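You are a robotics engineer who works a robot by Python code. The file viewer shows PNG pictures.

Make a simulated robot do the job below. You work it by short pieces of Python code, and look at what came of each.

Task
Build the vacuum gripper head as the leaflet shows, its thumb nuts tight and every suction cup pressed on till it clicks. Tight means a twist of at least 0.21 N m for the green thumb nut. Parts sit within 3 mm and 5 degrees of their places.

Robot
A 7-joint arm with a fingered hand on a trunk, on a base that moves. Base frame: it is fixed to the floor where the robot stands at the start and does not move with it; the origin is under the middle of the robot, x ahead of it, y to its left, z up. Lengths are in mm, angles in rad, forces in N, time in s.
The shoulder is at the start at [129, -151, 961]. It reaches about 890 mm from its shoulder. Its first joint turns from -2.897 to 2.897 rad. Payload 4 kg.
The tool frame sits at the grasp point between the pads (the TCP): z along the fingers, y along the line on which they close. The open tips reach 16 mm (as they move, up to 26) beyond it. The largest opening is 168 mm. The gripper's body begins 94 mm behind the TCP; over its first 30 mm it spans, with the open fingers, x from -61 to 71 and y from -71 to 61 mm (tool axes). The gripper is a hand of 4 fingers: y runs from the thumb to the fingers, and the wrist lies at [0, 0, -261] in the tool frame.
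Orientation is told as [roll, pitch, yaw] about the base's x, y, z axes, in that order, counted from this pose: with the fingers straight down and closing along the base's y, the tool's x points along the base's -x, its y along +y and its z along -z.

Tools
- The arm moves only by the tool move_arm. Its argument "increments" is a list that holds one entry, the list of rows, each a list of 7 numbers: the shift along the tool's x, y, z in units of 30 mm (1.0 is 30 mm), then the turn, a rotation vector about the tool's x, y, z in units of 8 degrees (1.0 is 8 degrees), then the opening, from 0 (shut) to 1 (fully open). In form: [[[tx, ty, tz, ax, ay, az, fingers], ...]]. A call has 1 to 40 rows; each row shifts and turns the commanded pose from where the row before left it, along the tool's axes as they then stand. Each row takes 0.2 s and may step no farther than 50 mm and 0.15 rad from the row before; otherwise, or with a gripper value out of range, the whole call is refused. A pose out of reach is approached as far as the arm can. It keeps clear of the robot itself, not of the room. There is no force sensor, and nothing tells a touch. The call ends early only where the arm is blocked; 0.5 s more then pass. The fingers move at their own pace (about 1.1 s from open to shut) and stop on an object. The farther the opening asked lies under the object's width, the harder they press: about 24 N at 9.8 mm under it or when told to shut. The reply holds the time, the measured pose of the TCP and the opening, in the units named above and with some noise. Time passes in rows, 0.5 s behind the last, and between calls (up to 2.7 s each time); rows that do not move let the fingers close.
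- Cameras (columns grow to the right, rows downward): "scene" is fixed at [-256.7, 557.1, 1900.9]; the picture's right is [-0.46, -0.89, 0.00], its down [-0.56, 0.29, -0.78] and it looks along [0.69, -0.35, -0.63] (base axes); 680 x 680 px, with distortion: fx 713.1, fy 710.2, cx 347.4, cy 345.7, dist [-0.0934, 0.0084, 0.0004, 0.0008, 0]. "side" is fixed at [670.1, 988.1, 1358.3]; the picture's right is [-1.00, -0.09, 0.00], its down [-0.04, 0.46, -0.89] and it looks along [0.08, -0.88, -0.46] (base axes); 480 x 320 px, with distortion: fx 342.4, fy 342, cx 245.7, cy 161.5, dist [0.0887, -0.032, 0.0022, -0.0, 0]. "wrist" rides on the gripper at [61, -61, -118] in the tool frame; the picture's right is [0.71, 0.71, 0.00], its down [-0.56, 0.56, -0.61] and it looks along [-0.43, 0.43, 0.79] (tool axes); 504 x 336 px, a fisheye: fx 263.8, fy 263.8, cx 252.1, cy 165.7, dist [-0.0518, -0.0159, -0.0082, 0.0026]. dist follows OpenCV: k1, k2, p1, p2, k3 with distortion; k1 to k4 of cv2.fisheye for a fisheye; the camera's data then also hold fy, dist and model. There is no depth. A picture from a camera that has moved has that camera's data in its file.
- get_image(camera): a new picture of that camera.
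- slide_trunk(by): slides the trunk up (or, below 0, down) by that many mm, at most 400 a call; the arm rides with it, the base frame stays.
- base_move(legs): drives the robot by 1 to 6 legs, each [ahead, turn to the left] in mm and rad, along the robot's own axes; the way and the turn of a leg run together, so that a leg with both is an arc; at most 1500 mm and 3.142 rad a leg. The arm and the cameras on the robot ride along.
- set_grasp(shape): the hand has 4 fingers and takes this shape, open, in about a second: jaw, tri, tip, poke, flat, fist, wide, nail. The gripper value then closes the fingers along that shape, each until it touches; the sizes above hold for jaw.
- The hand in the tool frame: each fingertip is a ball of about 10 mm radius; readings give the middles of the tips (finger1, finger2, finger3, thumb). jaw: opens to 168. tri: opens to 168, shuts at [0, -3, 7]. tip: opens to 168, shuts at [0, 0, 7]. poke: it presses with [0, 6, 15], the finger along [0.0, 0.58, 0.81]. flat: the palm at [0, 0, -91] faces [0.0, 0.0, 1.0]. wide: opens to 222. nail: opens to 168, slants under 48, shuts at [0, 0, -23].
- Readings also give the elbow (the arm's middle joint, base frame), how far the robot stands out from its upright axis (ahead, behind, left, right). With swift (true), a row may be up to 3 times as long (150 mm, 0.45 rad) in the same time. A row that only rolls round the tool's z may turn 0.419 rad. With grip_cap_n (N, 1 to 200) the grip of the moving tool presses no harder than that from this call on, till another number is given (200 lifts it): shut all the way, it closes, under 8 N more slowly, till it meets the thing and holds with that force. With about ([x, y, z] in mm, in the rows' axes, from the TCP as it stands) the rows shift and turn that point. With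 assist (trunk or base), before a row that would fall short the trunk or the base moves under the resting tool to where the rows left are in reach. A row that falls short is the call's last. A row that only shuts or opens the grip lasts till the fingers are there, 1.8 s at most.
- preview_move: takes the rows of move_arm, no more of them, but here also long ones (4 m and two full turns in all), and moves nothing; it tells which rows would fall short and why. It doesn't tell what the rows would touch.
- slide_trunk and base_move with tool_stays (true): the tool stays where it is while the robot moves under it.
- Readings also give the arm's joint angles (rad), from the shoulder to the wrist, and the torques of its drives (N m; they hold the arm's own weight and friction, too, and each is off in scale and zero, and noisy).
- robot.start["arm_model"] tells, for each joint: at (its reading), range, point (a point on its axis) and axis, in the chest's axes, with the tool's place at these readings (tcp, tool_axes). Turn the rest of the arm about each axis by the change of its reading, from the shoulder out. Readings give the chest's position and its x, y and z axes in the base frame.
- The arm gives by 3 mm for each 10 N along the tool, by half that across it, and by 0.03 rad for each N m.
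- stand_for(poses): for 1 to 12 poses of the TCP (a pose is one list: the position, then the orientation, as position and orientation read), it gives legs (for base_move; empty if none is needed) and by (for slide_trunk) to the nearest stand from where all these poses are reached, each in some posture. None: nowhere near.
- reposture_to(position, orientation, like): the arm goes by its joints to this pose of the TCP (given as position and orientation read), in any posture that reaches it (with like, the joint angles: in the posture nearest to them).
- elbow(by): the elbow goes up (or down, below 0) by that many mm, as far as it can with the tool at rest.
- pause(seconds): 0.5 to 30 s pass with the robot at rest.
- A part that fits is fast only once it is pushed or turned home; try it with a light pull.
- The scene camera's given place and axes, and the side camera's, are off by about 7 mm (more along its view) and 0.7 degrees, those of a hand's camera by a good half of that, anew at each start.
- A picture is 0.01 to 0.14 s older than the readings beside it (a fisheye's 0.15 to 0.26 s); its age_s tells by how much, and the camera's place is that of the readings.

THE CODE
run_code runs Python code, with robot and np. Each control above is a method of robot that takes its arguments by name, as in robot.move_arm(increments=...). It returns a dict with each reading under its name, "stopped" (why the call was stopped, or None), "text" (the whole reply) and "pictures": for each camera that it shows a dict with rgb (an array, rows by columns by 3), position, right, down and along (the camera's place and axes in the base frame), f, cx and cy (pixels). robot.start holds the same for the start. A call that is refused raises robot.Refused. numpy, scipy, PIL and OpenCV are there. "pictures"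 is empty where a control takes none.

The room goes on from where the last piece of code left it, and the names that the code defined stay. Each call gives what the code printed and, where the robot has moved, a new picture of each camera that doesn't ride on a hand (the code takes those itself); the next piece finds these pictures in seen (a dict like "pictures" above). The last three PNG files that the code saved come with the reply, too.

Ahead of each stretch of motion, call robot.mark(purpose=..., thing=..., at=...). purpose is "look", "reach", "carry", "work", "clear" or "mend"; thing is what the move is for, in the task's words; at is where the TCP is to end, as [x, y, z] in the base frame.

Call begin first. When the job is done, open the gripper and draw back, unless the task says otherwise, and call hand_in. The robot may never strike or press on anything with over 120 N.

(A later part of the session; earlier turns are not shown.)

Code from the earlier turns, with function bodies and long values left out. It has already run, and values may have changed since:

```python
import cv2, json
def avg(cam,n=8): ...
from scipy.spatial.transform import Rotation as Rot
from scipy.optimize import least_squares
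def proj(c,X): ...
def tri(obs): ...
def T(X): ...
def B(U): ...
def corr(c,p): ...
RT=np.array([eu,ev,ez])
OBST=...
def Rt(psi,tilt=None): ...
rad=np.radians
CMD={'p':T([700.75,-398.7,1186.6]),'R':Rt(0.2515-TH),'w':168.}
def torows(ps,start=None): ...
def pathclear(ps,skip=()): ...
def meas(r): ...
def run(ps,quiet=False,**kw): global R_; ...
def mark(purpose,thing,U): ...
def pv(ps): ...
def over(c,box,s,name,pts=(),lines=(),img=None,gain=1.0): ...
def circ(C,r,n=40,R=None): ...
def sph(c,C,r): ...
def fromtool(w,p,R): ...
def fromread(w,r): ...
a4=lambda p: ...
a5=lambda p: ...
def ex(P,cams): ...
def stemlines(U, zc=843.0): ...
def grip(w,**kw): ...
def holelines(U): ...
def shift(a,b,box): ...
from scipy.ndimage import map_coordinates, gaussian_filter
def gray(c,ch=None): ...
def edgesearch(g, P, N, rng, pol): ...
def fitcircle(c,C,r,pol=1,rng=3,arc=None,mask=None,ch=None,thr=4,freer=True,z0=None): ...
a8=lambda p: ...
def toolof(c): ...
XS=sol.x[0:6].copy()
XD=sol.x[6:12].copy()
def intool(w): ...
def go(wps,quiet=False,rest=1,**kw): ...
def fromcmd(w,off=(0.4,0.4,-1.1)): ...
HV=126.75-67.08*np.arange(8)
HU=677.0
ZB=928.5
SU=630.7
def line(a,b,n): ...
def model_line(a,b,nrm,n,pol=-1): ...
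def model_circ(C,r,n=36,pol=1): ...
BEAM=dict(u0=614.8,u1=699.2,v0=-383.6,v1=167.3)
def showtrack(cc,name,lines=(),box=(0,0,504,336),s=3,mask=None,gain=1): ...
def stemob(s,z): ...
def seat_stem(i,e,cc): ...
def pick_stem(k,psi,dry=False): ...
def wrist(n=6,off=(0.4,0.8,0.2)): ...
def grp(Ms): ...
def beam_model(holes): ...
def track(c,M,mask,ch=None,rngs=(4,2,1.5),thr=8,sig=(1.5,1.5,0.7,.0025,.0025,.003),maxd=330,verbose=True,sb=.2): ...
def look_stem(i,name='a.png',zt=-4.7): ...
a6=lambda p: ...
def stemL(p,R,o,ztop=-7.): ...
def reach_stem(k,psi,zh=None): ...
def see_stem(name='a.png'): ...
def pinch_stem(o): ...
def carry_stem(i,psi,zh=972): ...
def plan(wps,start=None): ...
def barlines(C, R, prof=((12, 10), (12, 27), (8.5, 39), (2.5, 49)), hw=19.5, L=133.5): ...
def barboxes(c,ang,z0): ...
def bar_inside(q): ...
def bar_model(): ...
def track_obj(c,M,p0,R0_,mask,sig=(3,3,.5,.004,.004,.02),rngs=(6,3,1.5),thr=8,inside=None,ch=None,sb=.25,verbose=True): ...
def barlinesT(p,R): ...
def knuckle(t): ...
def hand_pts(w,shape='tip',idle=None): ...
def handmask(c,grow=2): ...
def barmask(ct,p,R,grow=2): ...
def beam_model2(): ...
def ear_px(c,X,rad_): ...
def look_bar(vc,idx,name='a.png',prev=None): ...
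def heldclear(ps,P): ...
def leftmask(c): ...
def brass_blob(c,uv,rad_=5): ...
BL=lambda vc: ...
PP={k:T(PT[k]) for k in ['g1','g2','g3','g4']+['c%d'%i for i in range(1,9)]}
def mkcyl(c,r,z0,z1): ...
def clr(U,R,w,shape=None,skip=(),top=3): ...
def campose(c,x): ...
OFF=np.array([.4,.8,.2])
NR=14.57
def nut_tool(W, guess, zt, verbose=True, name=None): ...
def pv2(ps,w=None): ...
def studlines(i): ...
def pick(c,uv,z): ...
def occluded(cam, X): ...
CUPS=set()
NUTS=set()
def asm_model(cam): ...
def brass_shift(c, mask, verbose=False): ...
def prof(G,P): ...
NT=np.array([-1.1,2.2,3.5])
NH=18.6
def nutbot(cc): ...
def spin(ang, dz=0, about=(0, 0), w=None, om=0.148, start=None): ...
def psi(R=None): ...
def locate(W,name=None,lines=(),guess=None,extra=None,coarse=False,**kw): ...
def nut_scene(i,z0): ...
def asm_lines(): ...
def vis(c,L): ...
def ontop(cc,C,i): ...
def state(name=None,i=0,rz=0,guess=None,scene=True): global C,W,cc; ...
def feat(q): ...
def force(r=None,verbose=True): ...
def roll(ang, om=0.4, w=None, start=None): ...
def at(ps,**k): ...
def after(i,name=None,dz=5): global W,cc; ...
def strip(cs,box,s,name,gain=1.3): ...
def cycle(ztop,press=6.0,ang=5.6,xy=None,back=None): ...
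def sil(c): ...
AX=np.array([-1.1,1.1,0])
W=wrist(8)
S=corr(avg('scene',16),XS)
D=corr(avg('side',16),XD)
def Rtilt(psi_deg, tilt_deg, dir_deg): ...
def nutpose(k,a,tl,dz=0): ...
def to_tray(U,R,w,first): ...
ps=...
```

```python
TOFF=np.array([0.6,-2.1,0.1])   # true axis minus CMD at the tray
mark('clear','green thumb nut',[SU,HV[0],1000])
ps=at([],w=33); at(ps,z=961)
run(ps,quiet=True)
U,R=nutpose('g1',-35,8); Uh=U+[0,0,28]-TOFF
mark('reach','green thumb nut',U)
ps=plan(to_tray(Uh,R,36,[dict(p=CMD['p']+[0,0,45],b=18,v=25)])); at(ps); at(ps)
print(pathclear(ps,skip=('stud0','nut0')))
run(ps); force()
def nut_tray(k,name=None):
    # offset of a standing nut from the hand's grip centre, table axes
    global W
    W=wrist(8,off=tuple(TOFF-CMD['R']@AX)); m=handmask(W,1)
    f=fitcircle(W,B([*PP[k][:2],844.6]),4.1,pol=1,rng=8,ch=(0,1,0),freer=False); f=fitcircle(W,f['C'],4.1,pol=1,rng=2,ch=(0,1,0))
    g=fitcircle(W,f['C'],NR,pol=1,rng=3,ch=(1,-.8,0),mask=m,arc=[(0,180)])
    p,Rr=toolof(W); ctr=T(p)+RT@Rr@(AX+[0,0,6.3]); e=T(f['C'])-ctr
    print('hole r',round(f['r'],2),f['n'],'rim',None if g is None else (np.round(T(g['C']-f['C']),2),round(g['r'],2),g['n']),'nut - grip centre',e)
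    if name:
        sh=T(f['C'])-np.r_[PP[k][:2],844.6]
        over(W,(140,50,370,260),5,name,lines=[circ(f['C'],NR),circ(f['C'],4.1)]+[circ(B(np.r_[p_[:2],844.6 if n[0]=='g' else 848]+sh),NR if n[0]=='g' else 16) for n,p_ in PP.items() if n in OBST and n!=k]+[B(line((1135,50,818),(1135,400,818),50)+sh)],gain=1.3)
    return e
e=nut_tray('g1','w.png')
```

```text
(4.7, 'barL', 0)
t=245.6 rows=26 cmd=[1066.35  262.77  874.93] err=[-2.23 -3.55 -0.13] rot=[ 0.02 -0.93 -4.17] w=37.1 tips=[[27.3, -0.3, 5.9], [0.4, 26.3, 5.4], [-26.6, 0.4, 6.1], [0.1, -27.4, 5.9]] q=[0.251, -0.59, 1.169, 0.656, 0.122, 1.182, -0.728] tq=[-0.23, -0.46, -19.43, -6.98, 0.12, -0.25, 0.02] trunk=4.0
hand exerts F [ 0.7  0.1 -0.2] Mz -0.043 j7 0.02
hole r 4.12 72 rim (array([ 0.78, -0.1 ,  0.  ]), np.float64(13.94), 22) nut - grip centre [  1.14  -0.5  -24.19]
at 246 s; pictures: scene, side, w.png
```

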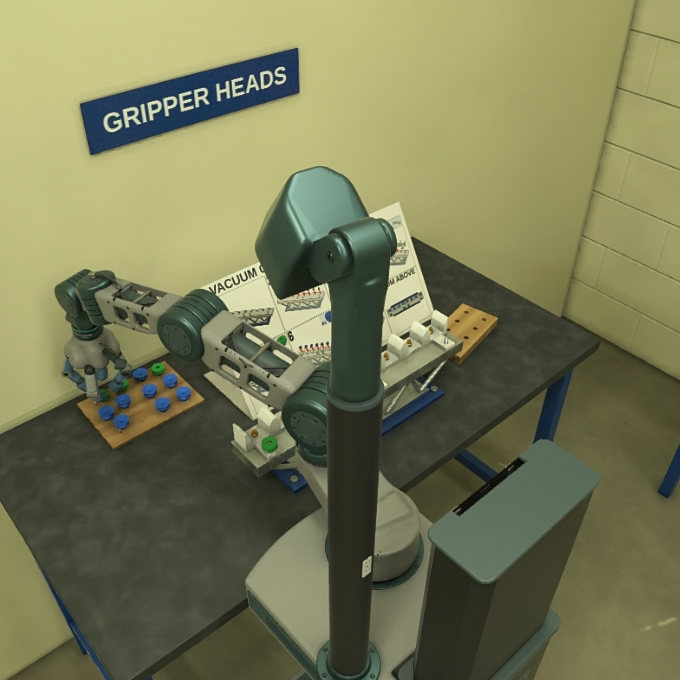

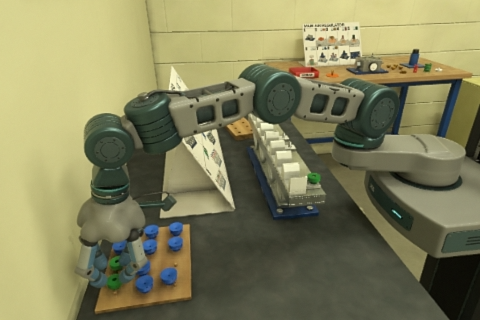

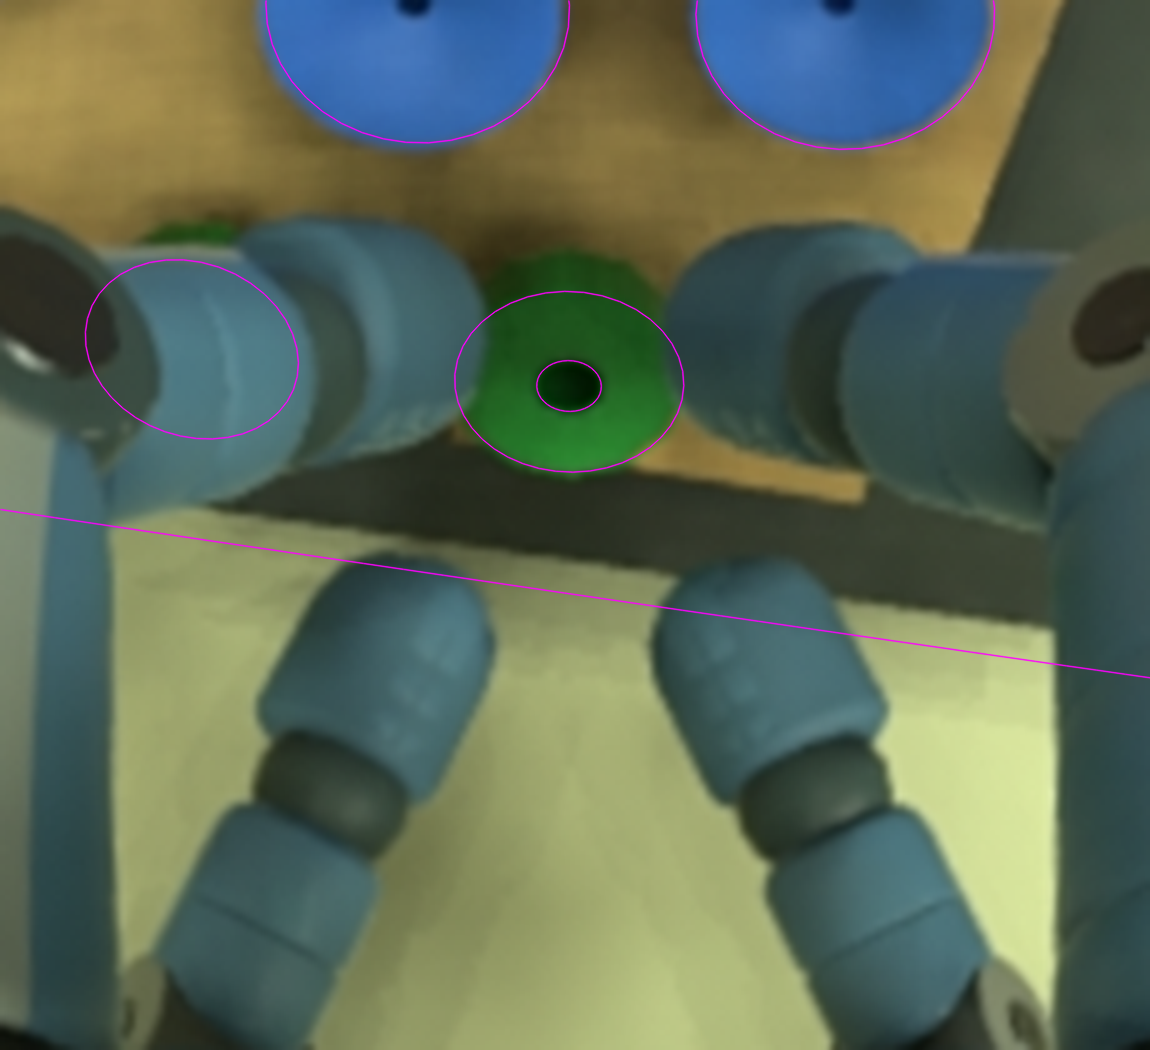

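```python
p=CMD['p']+e-[0,0,3.6]
ps=plan([dict(p=[p[0],p[1],p[2]+18],b=6,v=12),dict(p=p,v=10)]); at(ps)
run(ps); force(); e=nut_tray('g1','w0.png')
if np.hypot(*e[:2])<2:
    grip(0,grip_cap_n=12); force(); e=nut_tray('g1','w1.png')
```

```text
t=246.9 rows=4 cmd=[1067.49  262.26  847.14] err=[-3.09 -1.98  1.66] rot=[ 0.02 -0.93 -4.17] w=36.7 tips=[[25.9, 0.1, 5.7], [0.4, 26.3, 5.4], [-26.6, 0.4, 6.1], [0.1, -27.4, 5.9]] q=[0.248, -0.583, 1.216, 0.661, 0.105, 1.129, -0.714] tq=[-0.32, 0.39, -18.51, -6.52, -0.03, -0.07, 0.0] trunk=4.0
hand exerts F [ 0.4 -0.1 -1.6] Mz -0.01 j7 0.0
hole r 4.06 72 rim (array([4.7 , 0.79, 0.  ]), np.float64(9.56), 11) nut - grip centre [-0.05  0.43  3.6 ]
t=248.0 rows=1 cmd=[1067.49  262.26  847.14] err=[-2.05 -2.36 -0.24] rot=[ 0.02 -0.93 -4.17] w=29.0 tips=[[22.1, 0.2, 5.6], [0.2, 23.1, 5.3], [-22.3, 0.1, 4.3], [-0.7, -21.0, 6.2]] q=[0.248, -0.585, 1.218, 0.663, 0.106, 1.126, -0.714] tq=[-0.01, -0.28, -19.27, -7.13, 0.15, -0.25, -0.04] trunk=4.0
hand exerts F [ 0.9 -0.3 -0.4] Mz 0.017 j7 -0.04
hole r 4.12 72 rim None nut - grip centre [0.51 0.81 3.6 ]
at 248 s; pictures: scene, side, w0.png, w1.png
```

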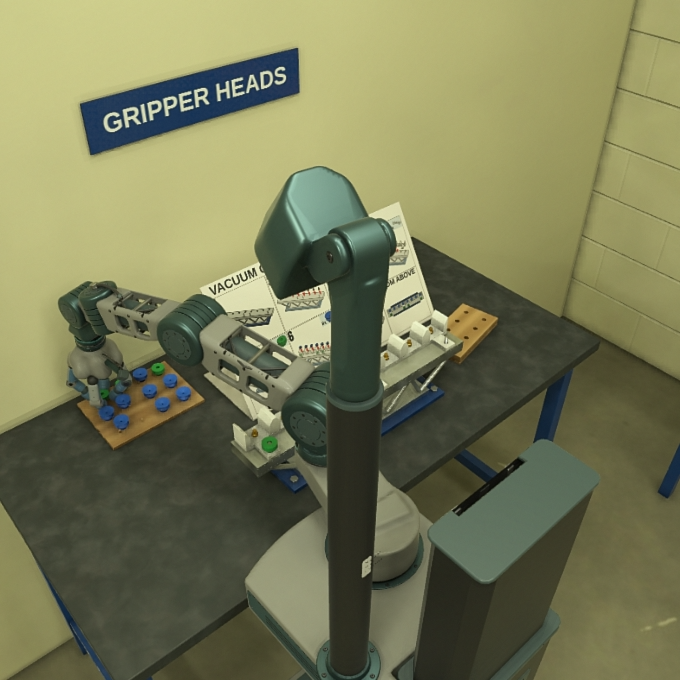

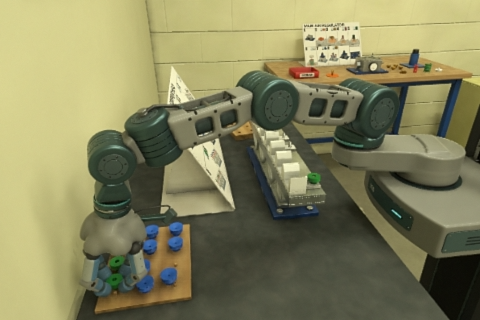

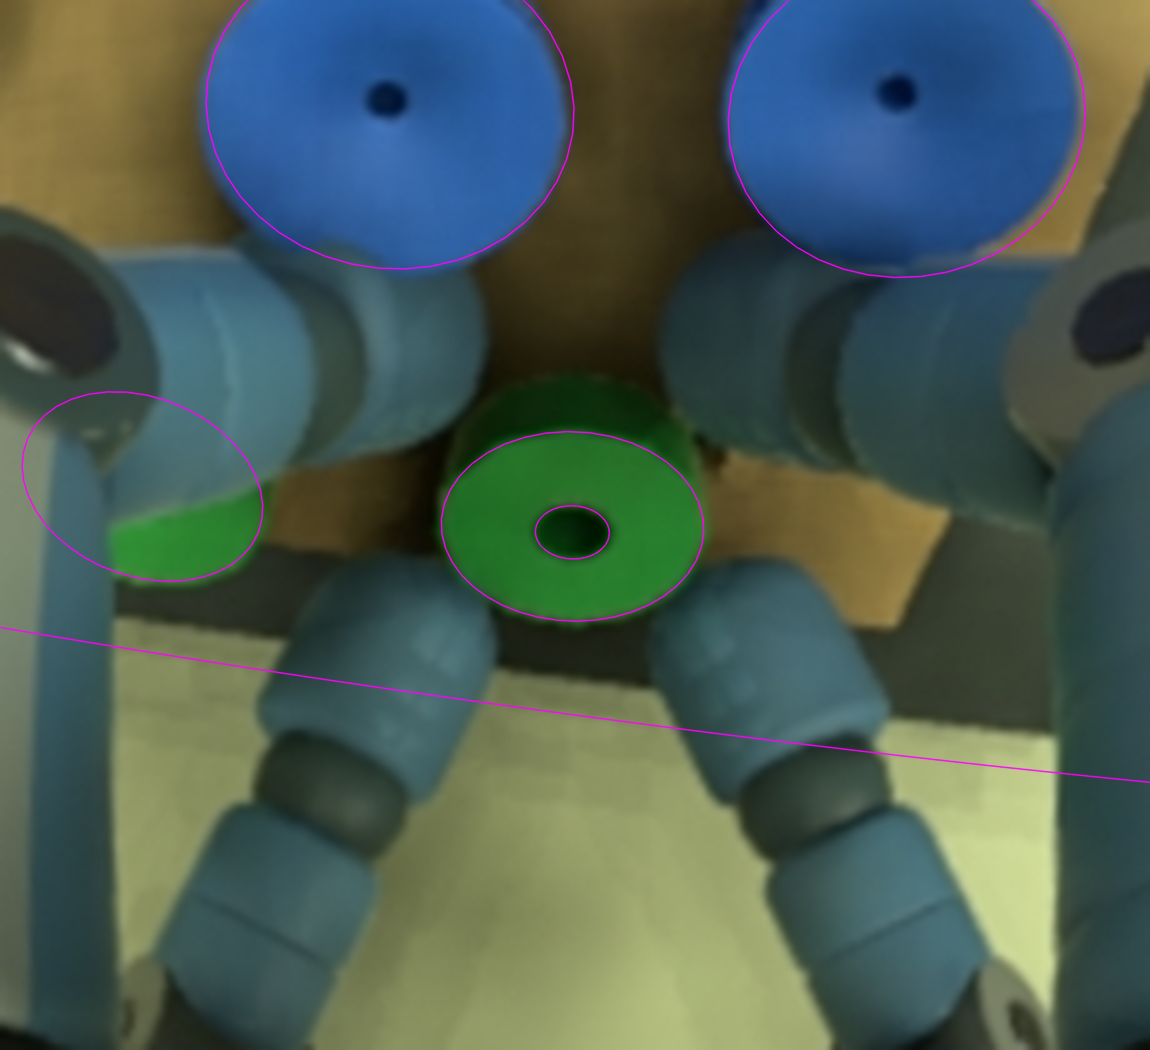

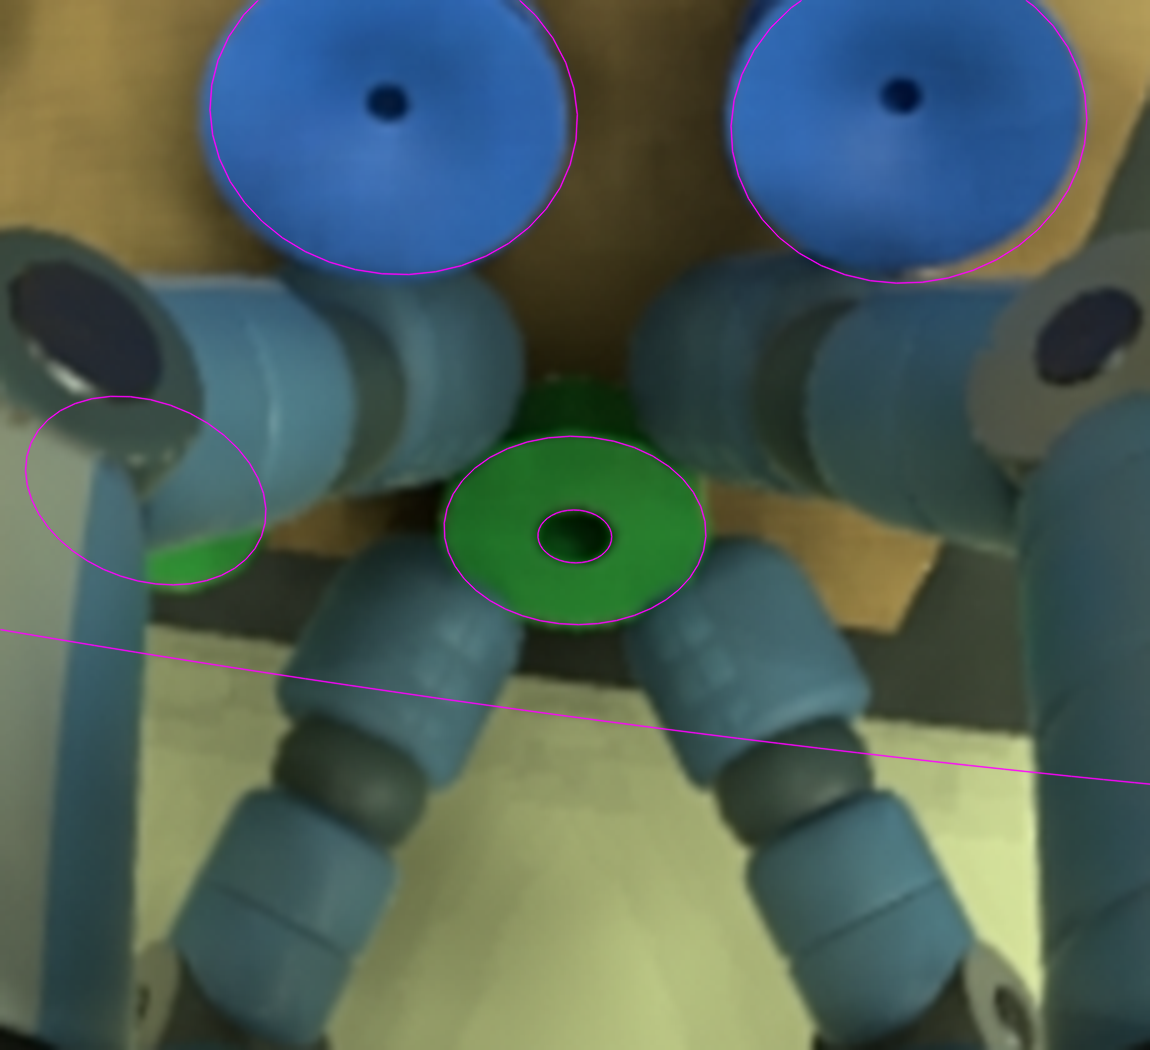

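```python
def held_nut():
    # top centre and downward axis of the gripped nut in the (camera-calibrated) tool frame
    global NT,NA
    p,Rr=toolof(W); Rr=RT@Rr; f=fitcircle(W,B(T(p)+Rr@(AX+[0,0,6.3])+[0,0,844.6-(T(p)+Rr@(AX+[0,0,6.3]))[2]]),4.1,pol=1,rng=4,ch=(0,1,0))
    NT=Rr.T@(T(f['C'])-T(p)); NA=Rr.T@np.array([0,0,-1.]); print('NT',NT,'NA',NA)
held_nut()
def nutbot(cc): return cc['U']+cc['RT']@(NT+NA*NH)
del OBST['g1']
def rz(a): return Rot.from_rotvec([0,0,rad(a)]).as_matrix()
SOFF=np.array([-1.5,0.3,0.1])   # tracked TCP minus CMD near the beam (rough)
def carry_nut(i,a,gap=9):
    p0=CMD['p'].copy(); R0=CMD['R']; d=a-psi(); R1=rz(d)@R0
    U=np.array([SU+.2,HV[i],952+gap])-R1@(NT+NA*NH)-SOFF
    wps=[dict(p=p0+[0,0,36],b=14,v=20),dict(p=[p0[0]-130,(p0[1]+200)/2,985],R=rz(d*.3)@R0,b=60),dict(p=[690,130,1045],R=rz(d*.8)@R0,b=70,om=.148)]
    wps+=[dict(p=[U[0]+3,U[1]+25,1030],R=R1,b=30,om=.148),dict(p=U+[0,0,18],b=10),dict(p=U,v=20)]
    ps=plan(wps); at(ps); at(ps); return ps
ps=carry_nut(3,0)
print(len(ps),pathclear([dict(q,w=24) for q in ps[3:]]),robot.preview_move(increments=[torows(ps)])['text'][:200])
print(min((min(f(np.array([q['p']+q['R']@(NT+NA*12)]))[0]-15 for k,f in OBST.items() if k in('barL','barR','leaf','nut0','c1','c2','c6')),i) for i,q in enumerate(ps) if i>2))
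mark('carry','green thumb nut',[SU,HV[3],964])
run(ps); force()
W=wrist(8); over(W,(0,0,504,336),3,'w.png',lines=vis(W,asm_lines()+studlines(3)+studlines(4)))
```

```text
NT [-1.47  2.33  2.8 ] NA [ 0.12 -0.08  0.99]
21 (14.6, 'barL', 17) every row is in reach
fingertips at the last pose, as now bent (base frame): [[605.0, 78.0, 974.0], [620.0, 105.0, 978.0], [647.0, 88.0, 980.0], [631.0, 62.0, 975.0]]
(np.float64(15.999970300044538), 18)
t=252.7 rows=21 cmd=[630.65 -77.37 981.92] err=[-4.09  2.1   0.48] rot=[-0.42  1.26 -4.56] w=28.5 tips=[[20.6, 0.0, 4.5], [-0.7, 22.6, 6.0], [-22.5, -0.6, 6.6], [-0.7, -21.0, 6.2]] q=[1.644, -1.368, -0.134, 2.281, -0.171, 0.897, -1.695] tq=[-0.51, 0.07, -6.56, -6.69, -0.12, -0.16, 0.01] trunk=4.0
hand exerts F [0.4 0.2 0.6] Mz -0.02 j7 0.01
at 253 s; pictures: scene, side, w.png
```

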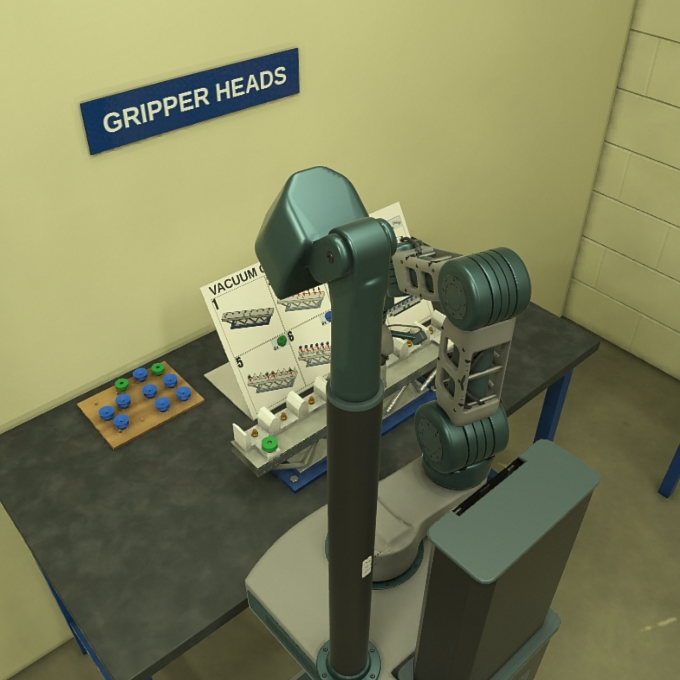

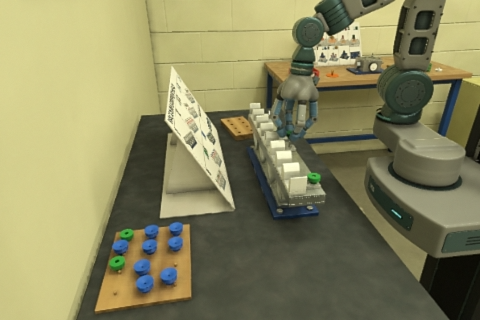

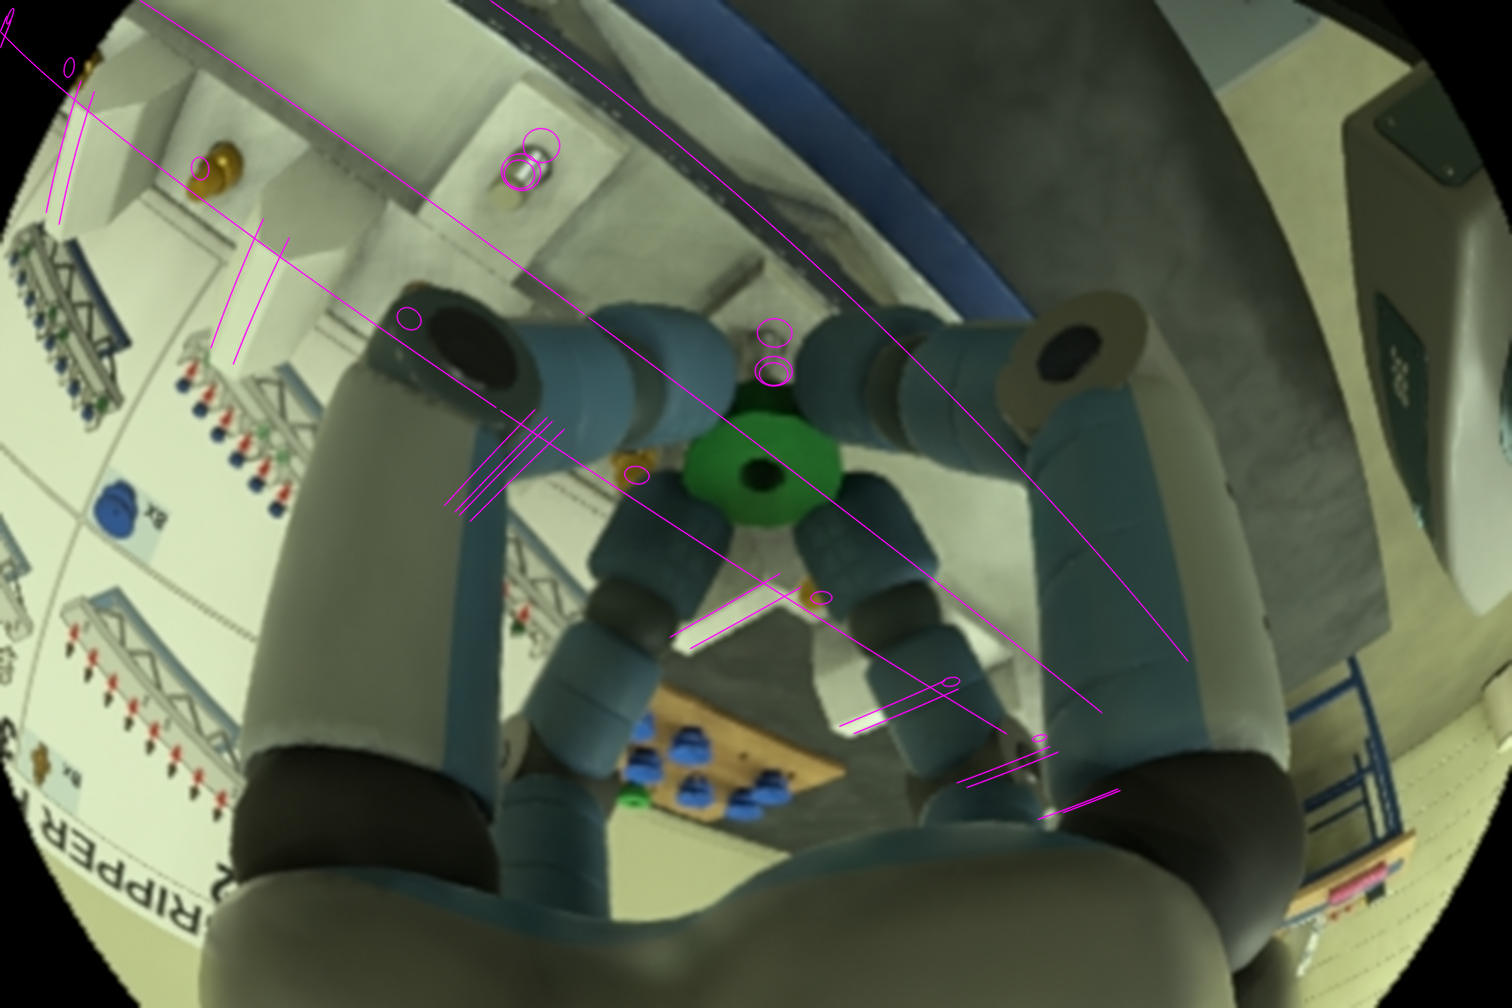

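```python
STEMP=[(3.1,949.8),(4.3,944.8),(5.75,942.8),(5.75,936.6)]
def sil_model(c,ctr,profile,step=1.0):
    t=np.linspace(0,2*np.pi,48,endpoint=False); Dd=np.c_[np.cos(t),np.sin(t),0*t]
    X=np.vstack([np.r_[ctr,z]+Dd*r for r,z in profile]); N=np.vstack([Dd]*len(profile))
    if np.linalg.norm(B(X[0])-c['position'])>300 or (B(X[0])-c['position'])@c['along']<25: return np.zeros((0,6))
    P=proj(c,B(X)); h=cv2.convexHull(P.astype(np.float32),returnPoints=False).ravel(); return np.c_[X[h],N[h]]
def channels(c):
    f=c['f64']; s=f.sum(2)+60
    return [f.mean(2), 400*(f[...,0]-f[...,2])/s, 400*(f[...,1]-f[...,0])/s, 400*(f[...,2]-f[...,0])/s]
NUTZ={0:955.1}; CUPP=None
def asm2(c):
    b=BEAM; It=[]   # (points+normals, polarity, channel, weight)
    for M in (model_line((b['u0']+.2,b['v0']+2,ZB),(b['u0']+.2,b['v1']-2,ZB),(-1,0,0),300),model_line((b['u1'],b['v0']+2,ZB),(b['u1'],b['v1']-2,ZB),(1,0,0),200),
      model_line((b['u0']+2,b['v1'],ZB),(b['u1']-2,b['v1'],ZB),(0,1,0),40),model_line((b['u0']+2,b['v0'],ZB),(b['u1']-2,b['v0'],ZB),(0,-1,0),40)): It.append((M[:,:6],-1,0,1.))
    st=[sil_model(c,(HU,HV[i]),STEMP) for i in range(8) if i not in CUPS]
    if st: It.append((np.vstack(st),-1,1,1.))
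    nt=[sil_model(c,(SU+.2,HV[i]),[(NR,z),(NR,z-9.6)]) for i,z in NUTZ.items()]
    if nt: It.append((np.vstack(nt),-1,2,1.))
    if CUPS and CUPP: It.append((np.vstack([sil_model(c,(HU,HV[i]),CUPP) for i in CUPS]),-1,3,.7))
    M=np.vstack([np.c_[m,np.tile([p,g,ch,w],(len(m),1))] for g,(m,p,ch,w) in enumerate(It)])
    hid=occluded(c,M[:,:3])
    # hidden behind nuts or cups
    o=T(c['position']); d=o-M[:,:3]; d/=np.linalg.norm(d,axis=1)[:,None]
    cy=[(SU,HV[i],NR+1,z-11,z+1,2) for i,z in NUTZ.items()]+[(HU,HV[i],17,937,CUPP[0][1]+1 if CUPP else 962,3) for i in CUPS]
    for s in np.arange(1,70,2.):
        P=M[:,:3]+d*s
        for u,v,r,z0,z1,ch in cy: hid|=(np.hypot(P[:,0]-u,P[:,1]-v)<r)&(P[:,2]>z0)&(P[:,2]<z1)&(np.hypot(M[:,0]-u,M[:,1]-v)>r+.5)
    return M[~hid]
def track2(W,mask=None,guess=(0,0,0),span=7,sig=(2,2,.8,.004,.004,.006),rz0=0,name=None,thr=7,extra_lines=(),verbose=True):
    mask=handmask(W) if mask is None else mask; ch=channels(W)
    def geom(c,M):
        X=B(M[:,:3]); Nw=B(M[:,3:6]); P=proj(c,X); Tn=proj(c,X+np.cross(Nw,[0,0,1.])*.1)-P; Tn/=np.linalg.norm(Tn,axis=1)[:,None]; N=np.c_[Tn[:,1],-Tn[:,0]]
        N*=np.sign(((proj(c,X+Nw*.1)-P)*N).sum(1))[:,None]
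        ok=(P[:,0]>6)&(P[:,0]<497)&(P[:,1]>6)&(P[:,1]<329)&(np.linalg.norm(X-c['position'],axis=1)<300)&((X-c['position'])@c['along']>20)
        ok[ok]&=~mask[np.round(P[ok,1]).astype(int),np.round(P[ok,0]).astype(int)]
        return X,P,N,ok
    x0=np.r_[guess,0,0,rz0].astype(float); c=campose(W,x0); M=asm2(c)
    if span:
        gs=[cv2.GaussianBlur(g,(0,0),1.0) for g in ch]; X,P,N,ok=geom(c,M); Mk=M[ok]; X=X[ok]; N=N[ok]; best=(-1,None)
        for du in np.arange(-span,span+.1,.7):
            for dv in np.arange(-span,span+.1,.7):
                P=proj(c,X-B([du,dv,0])); sc=0
                for k in np.unique(Mk[:,8]).astype(int):
                    s=Mk[:,8]==k; a=P[s]+N[s]*1.2; b_=P[s]-N[s]*1.2
                    dd=(map_coordinates(gs[k],[a[:,1],a[:,0]],order=1,mode='nearest')-map_coordinates(gs[k],[b_[:,1],b_[:,0]],order=1,mode='nearest'))*Mk[s,6]
                    sc+=np.clip(dd,0,25).sum()
                sc-=.3*(du*du+dv*dv)
                if sc>best[0]: best=(sc,(du,dv))
        x0[:2]+=best[1]
    c0=campose(W,x0); ng=8; x=np.zeros(6+ng); sg=np.r_[sig,np.full(ng,.2)]
    for rg in (2.5,2,1.5):
        c=campose(c0,x[:6]); M=asm2(c); X,P,N,ok=geom(c,M); off=np.zeros(len(M)); st=np.zeros(len(M))
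        for k in np.unique(M[ok,8]).astype(int):
            s=ok&(M[:,8]==k); off[s],st[s]=edgesearch(ch[k],P[s],N[s],rg,M[s,6])
        idx=np.where(ok&(st>thr))[0]; Q=P[idx]+N[idx]*off[idx,None]; G=M[idx,7].astype(int); wt=M[idx,9]
        ef=lambda x:((proj(campose(c0,x[:6]),X[idx])-Q)*N[idx]).sum(1)+x[6:][G]*2
        def f(x):
            e=ef(x)/0.3; return np.r_[np.sign(e)*np.sqrt(np.log1p(e*e))*0.5*wt,x/sg]
        s=least_squares(f,x,x_scale=sg); x=s.x
    cc=campose(c0,x[:6]); e=ef(x); p,R=toolof(cc); cc['U']=T(p); cc['RT']=RT@R; cc['Q']=Q; cc['idx']=idx; cc['e']=e
    sd=np.sqrt(np.diag(np.linalg.inv(s.jac.T@s.jac))); cc['sd']=sd
    if verbose: print('track2 n',dict(zip(*[a.tolist() for a in np.unique(G,return_counts=True)])),'med',np.median(np.abs(e)).round(2),'vis-cmd',cc['U']-W['cmd']['p'],'rot',Rot.from_matrix(cc['RT']@W['cmd']['R'].T).as_rotvec()*1000,'sd',sd[:3],'bias',x[6:12])
    if name: showtrack(cc,name,lines=vis(cc,asm_lines()+list(extra_lines)))
    return cc
def greenmask(W):
    m=handmask(W); ct=intool(W['raw']); mm=np.zeros((336,504),np.uint8); Rn=Rot.align_vectors([NA],[[0,0,1]])[0].as_matrix()
    cv2.fillConvexPoly(mm,cv2.convexHull(np.round(proj(ct,np.vstack([circ(NT,NR+2,R=Rn),circ(NT+NA*11,NR+2,R=Rn)]))).astype(np.int32)),1); return m|(mm>0)
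cc=track2(W,greenmask(W),guess=(-3,0,0),name='w.png',extra_lines=studlines(3)+studlines(4))
print('nut bottom - stud',nutbot(cc)-[SU,HV[3],952], 'axis',cc['RT']@NA)
Xn=cc['U']+cc['RT']@NT; ax=cc['RT']@NA
over(cc,(215,90,295,185),12,'w0.png',lines=[circ(B(Xn),NR),circ(B(Xn),4.1),(circ(B(Xn+ax*9.6),NR),(255,255,0))]+studlines(3),gain=1.3)
over(cc,(145,30,205,85),18,'w1.png',lines=studlines(4))
```

```text
track2 n {0: 56, 4: 59} med 0.11 vis-cmd [-3.92 -0.3   0.07] rot [-0.7   0.21 -3.68] sd [0.44 0.41 0.59] bias [ 0.11  0.    0.    0.   -0.11  0.  ]
nut bottom - stud [-2.22 -0.62  8.97] axis [-0.  0. -1.]
at 253 s; pictures: w.png, w0.png, w1.png
```

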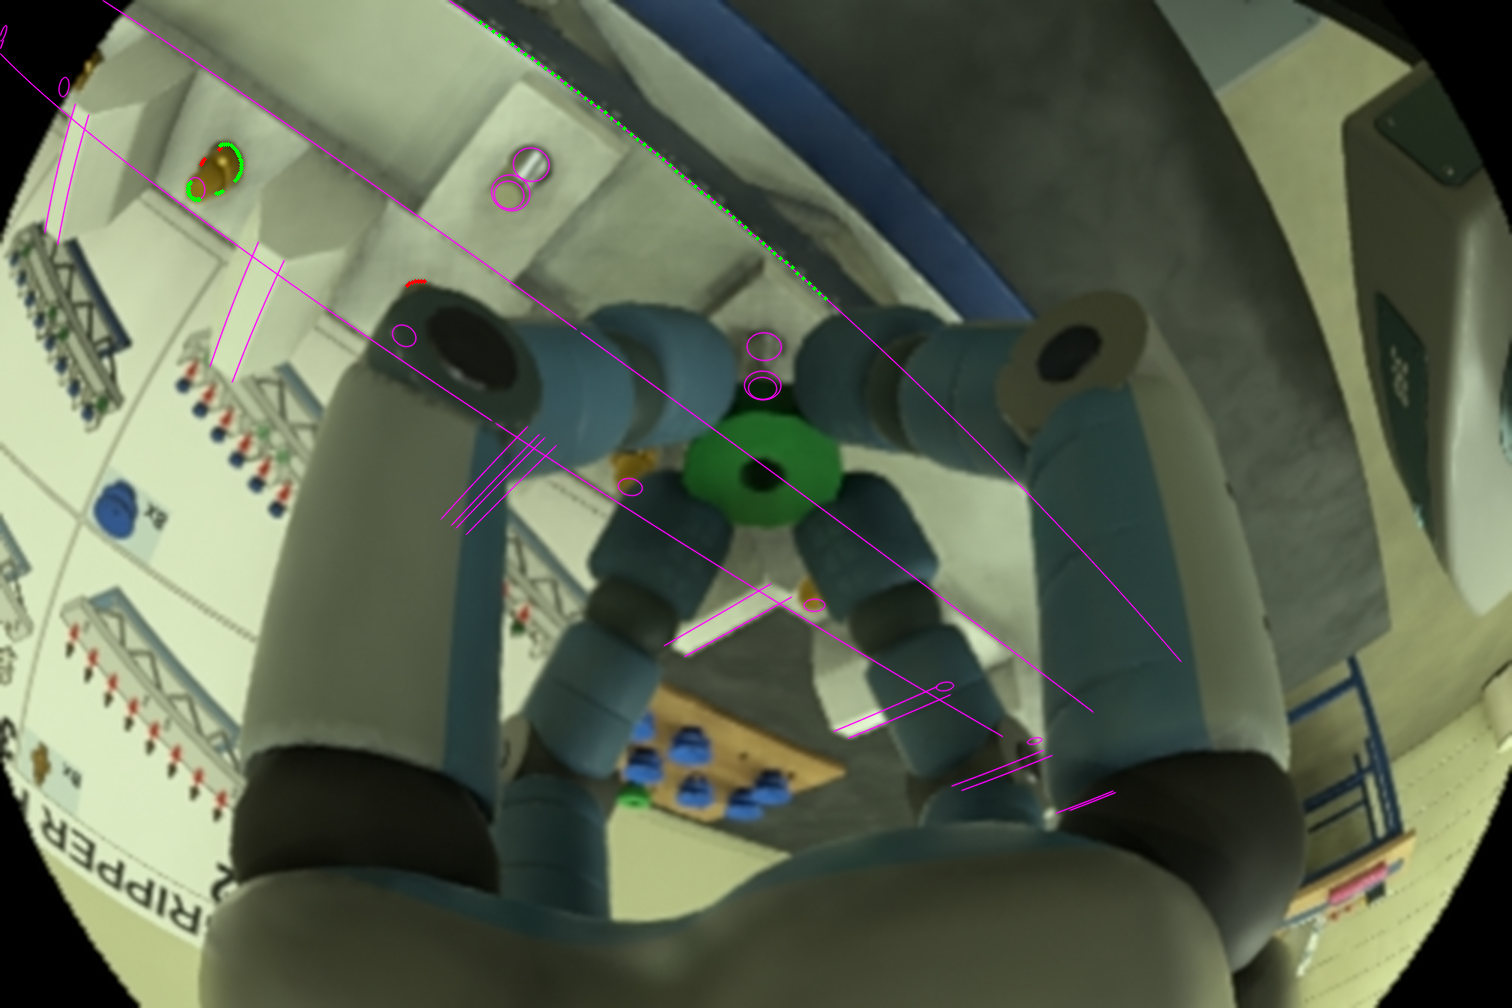

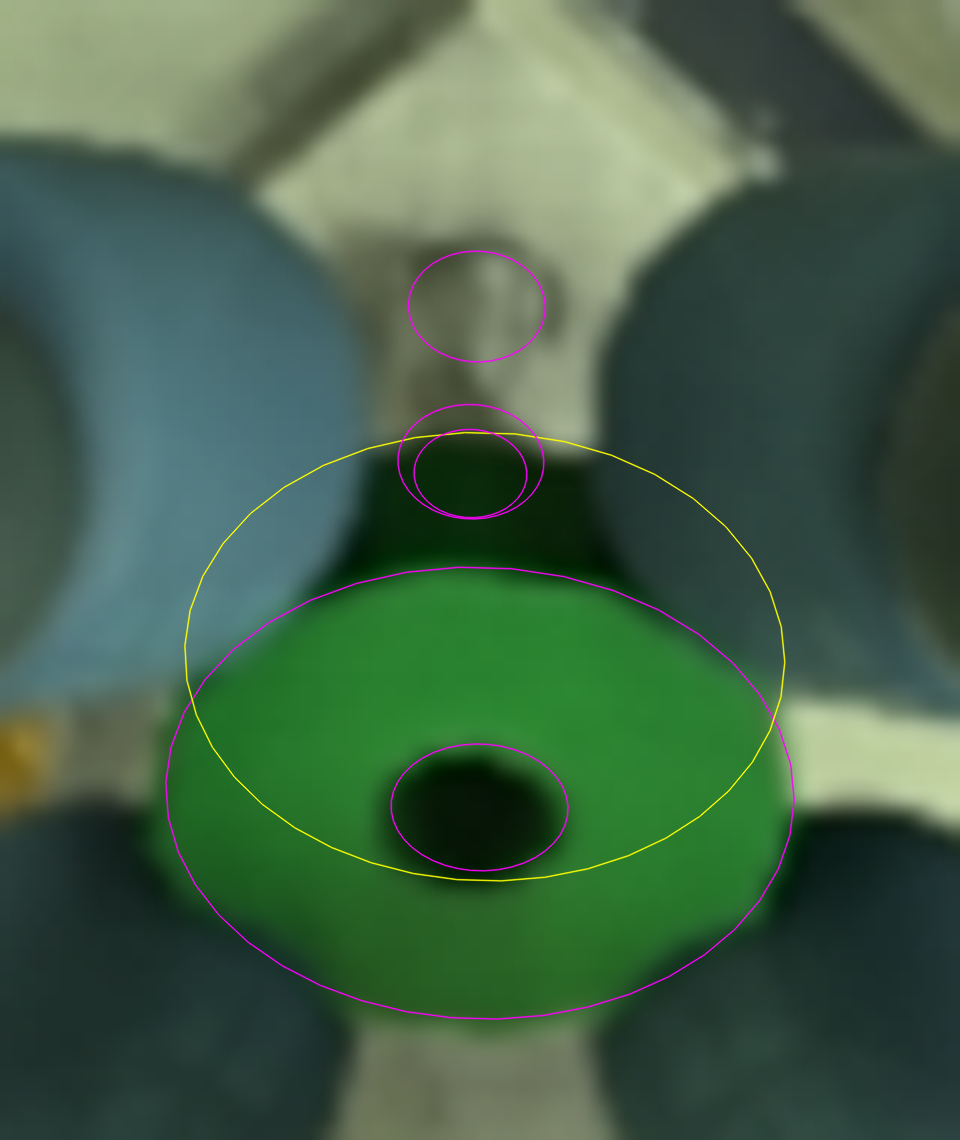

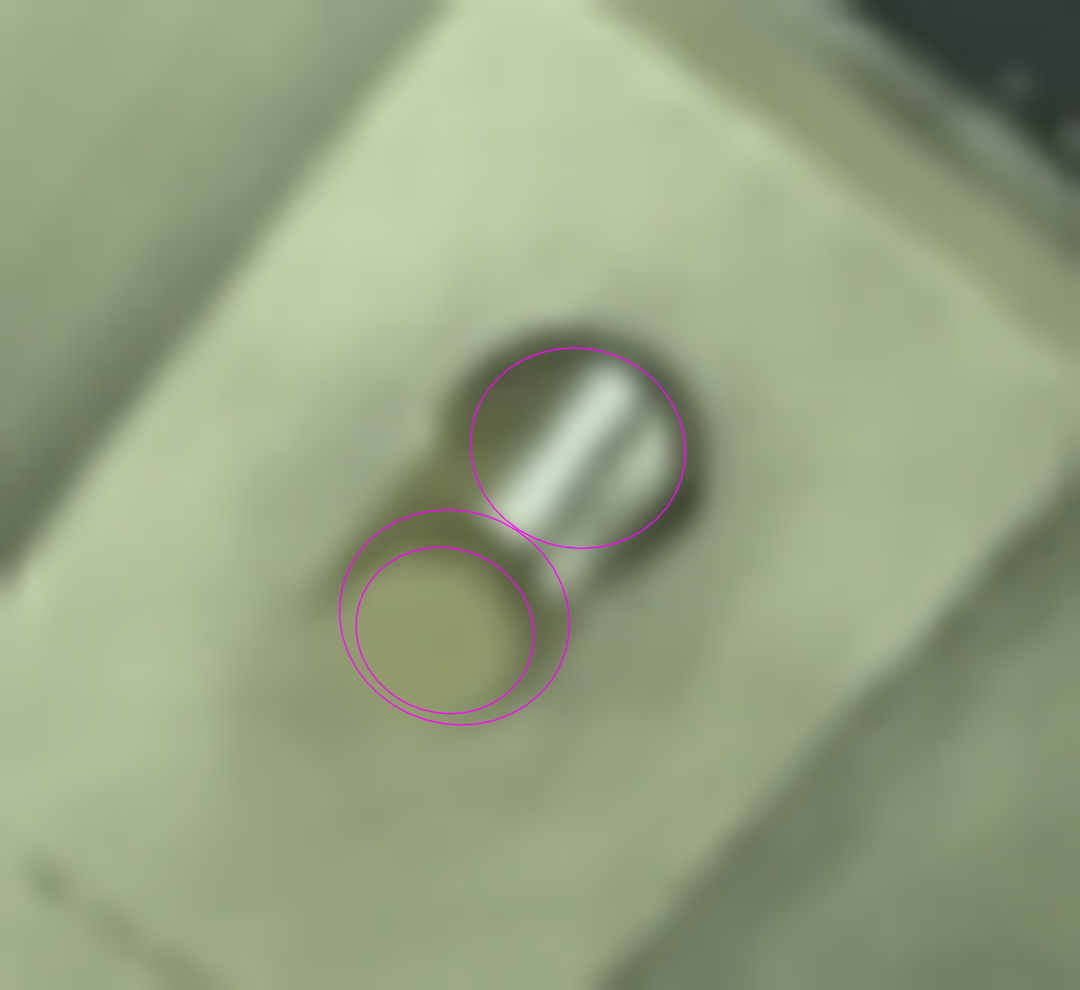

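```python
def update_nut():
    global NT
    ct=intool(W['raw']); Rn=Rot.align_vectors([NA],[[0,0,1]])[0].as_matrix()
    c2=dict(ct)
    for k in('position','right','down','along'): c2[k]=np.array(ct[k])@Rn
    f=fitcircle(c2,NT@Rn,4.1,pol=1,rng=3,ch=(0,1,0)); NT=Rn@f['C']; return f
def align_nut(i,name=None,span=0):
    global W,cc
    W=wrist(8); f=update_nut(); cc=track2(W,greenmask(W),guess=cc['U']-cc['cmd']['p']-OFF if span==0 else (-3,0,0),span=span,name=name,extra_lines=studlines(i))
    e=nutbot(cc)-[SU+.1,HV[i],952]; print('NT',NT,'nut bottom - stud',e); return e
update_nut(); e=nutbot(cc)-[SU+.1,HV[3],952]; print(NT,e)
p=CMD['p']-e+[0,0,2.0]
ps=[dict(CMD,p=p+[0,0,4]),dict(CMD,p=p)]; at(ps); at(ps); run(ps)
e=align_nut(3,'w.png')
if np.hypot(*e[:2])<1.3:
    p=CMD['p']-e*[1,1,0]; z=p[2]-e[2]
    ps=[dict(CMD,p=np.r_[p[:2],z-1])]; at(ps,z=z-4); at(ps,z=z-7.5); at(ps,z=z-10.5); at(ps); at(ps); run(ps); force()
    e=align_nut(3,'w1.png')
```

```text
[-2.44  2.64  2.94] [-1.34 -0.32  8.97]
t=254.1 rows=4 cmd=[631.99 -77.06 974.95] err=[-4.06 -0.53  0.75] rot=[-0.42  1.26 -4.56] w=28.8 tips=[[20.6, 0.0, 4.5], [0.0, 23.0, 4.3], [-22.5, -0.6, 6.6], [-0.7, -21.0, 6.2]] q=[1.639, -1.367, -0.119, 2.293, -0.164, 0.869, -1.7] tq=[-0.32, 0.14, -6.48, -6.51, -0.21, -0.15, -0.02] trunk=4.0
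track2 n {0: 54, 4: 52} med 0.11 vis-cmd [-3.43 -0.75 -0.21] rot [-0.76  0.19 -3.2 ] sd [0.43 0.4  0.59] bias [ 0.07  0.    0.    0.   -0.11  0.  ]
NT [-2.33  2.58  2.92] nut bottom - stud [ 0.38 -0.51  1.72]
t=255.8 rows=6 cmd=[631.61 -76.54 962.73] err=[-3.98  1.82  1.77] rot=[-0.42  1.26 -4.56] w=28.7 tips=[[20.6, 0.0, 4.5], [0.0, 23.0, 4.3], [-22.5, -0.6, 6.6], [-0.7, -21.0, 6.2]] q=[1.635, -1.367, -0.098, 2.32, -0.155, 0.822, -1.709] tq=[-0.07, 0.28, -6.43, -5.9, -0.16, 0.15, 0.0] trunk=4.0
hand exerts F [-0.8  0.3  0.3] Mz -0.011 j7 0.0
track2 n {0: 52, 4: 74} med 0.1 vis-cmd [-3.56 -0.74  0.33] rot [ 2.28 -0.5  -1.98] sd [0.22 0.35 0.27] bias [ 0.12  0.    0.    0.   -0.15  0.  ]
NT [-2.27  2.52  2.91] nut bottom - stud [-0.18  0.02 -9.95]
at 256 s; pictures: scene, side, w.png, w1.png
```

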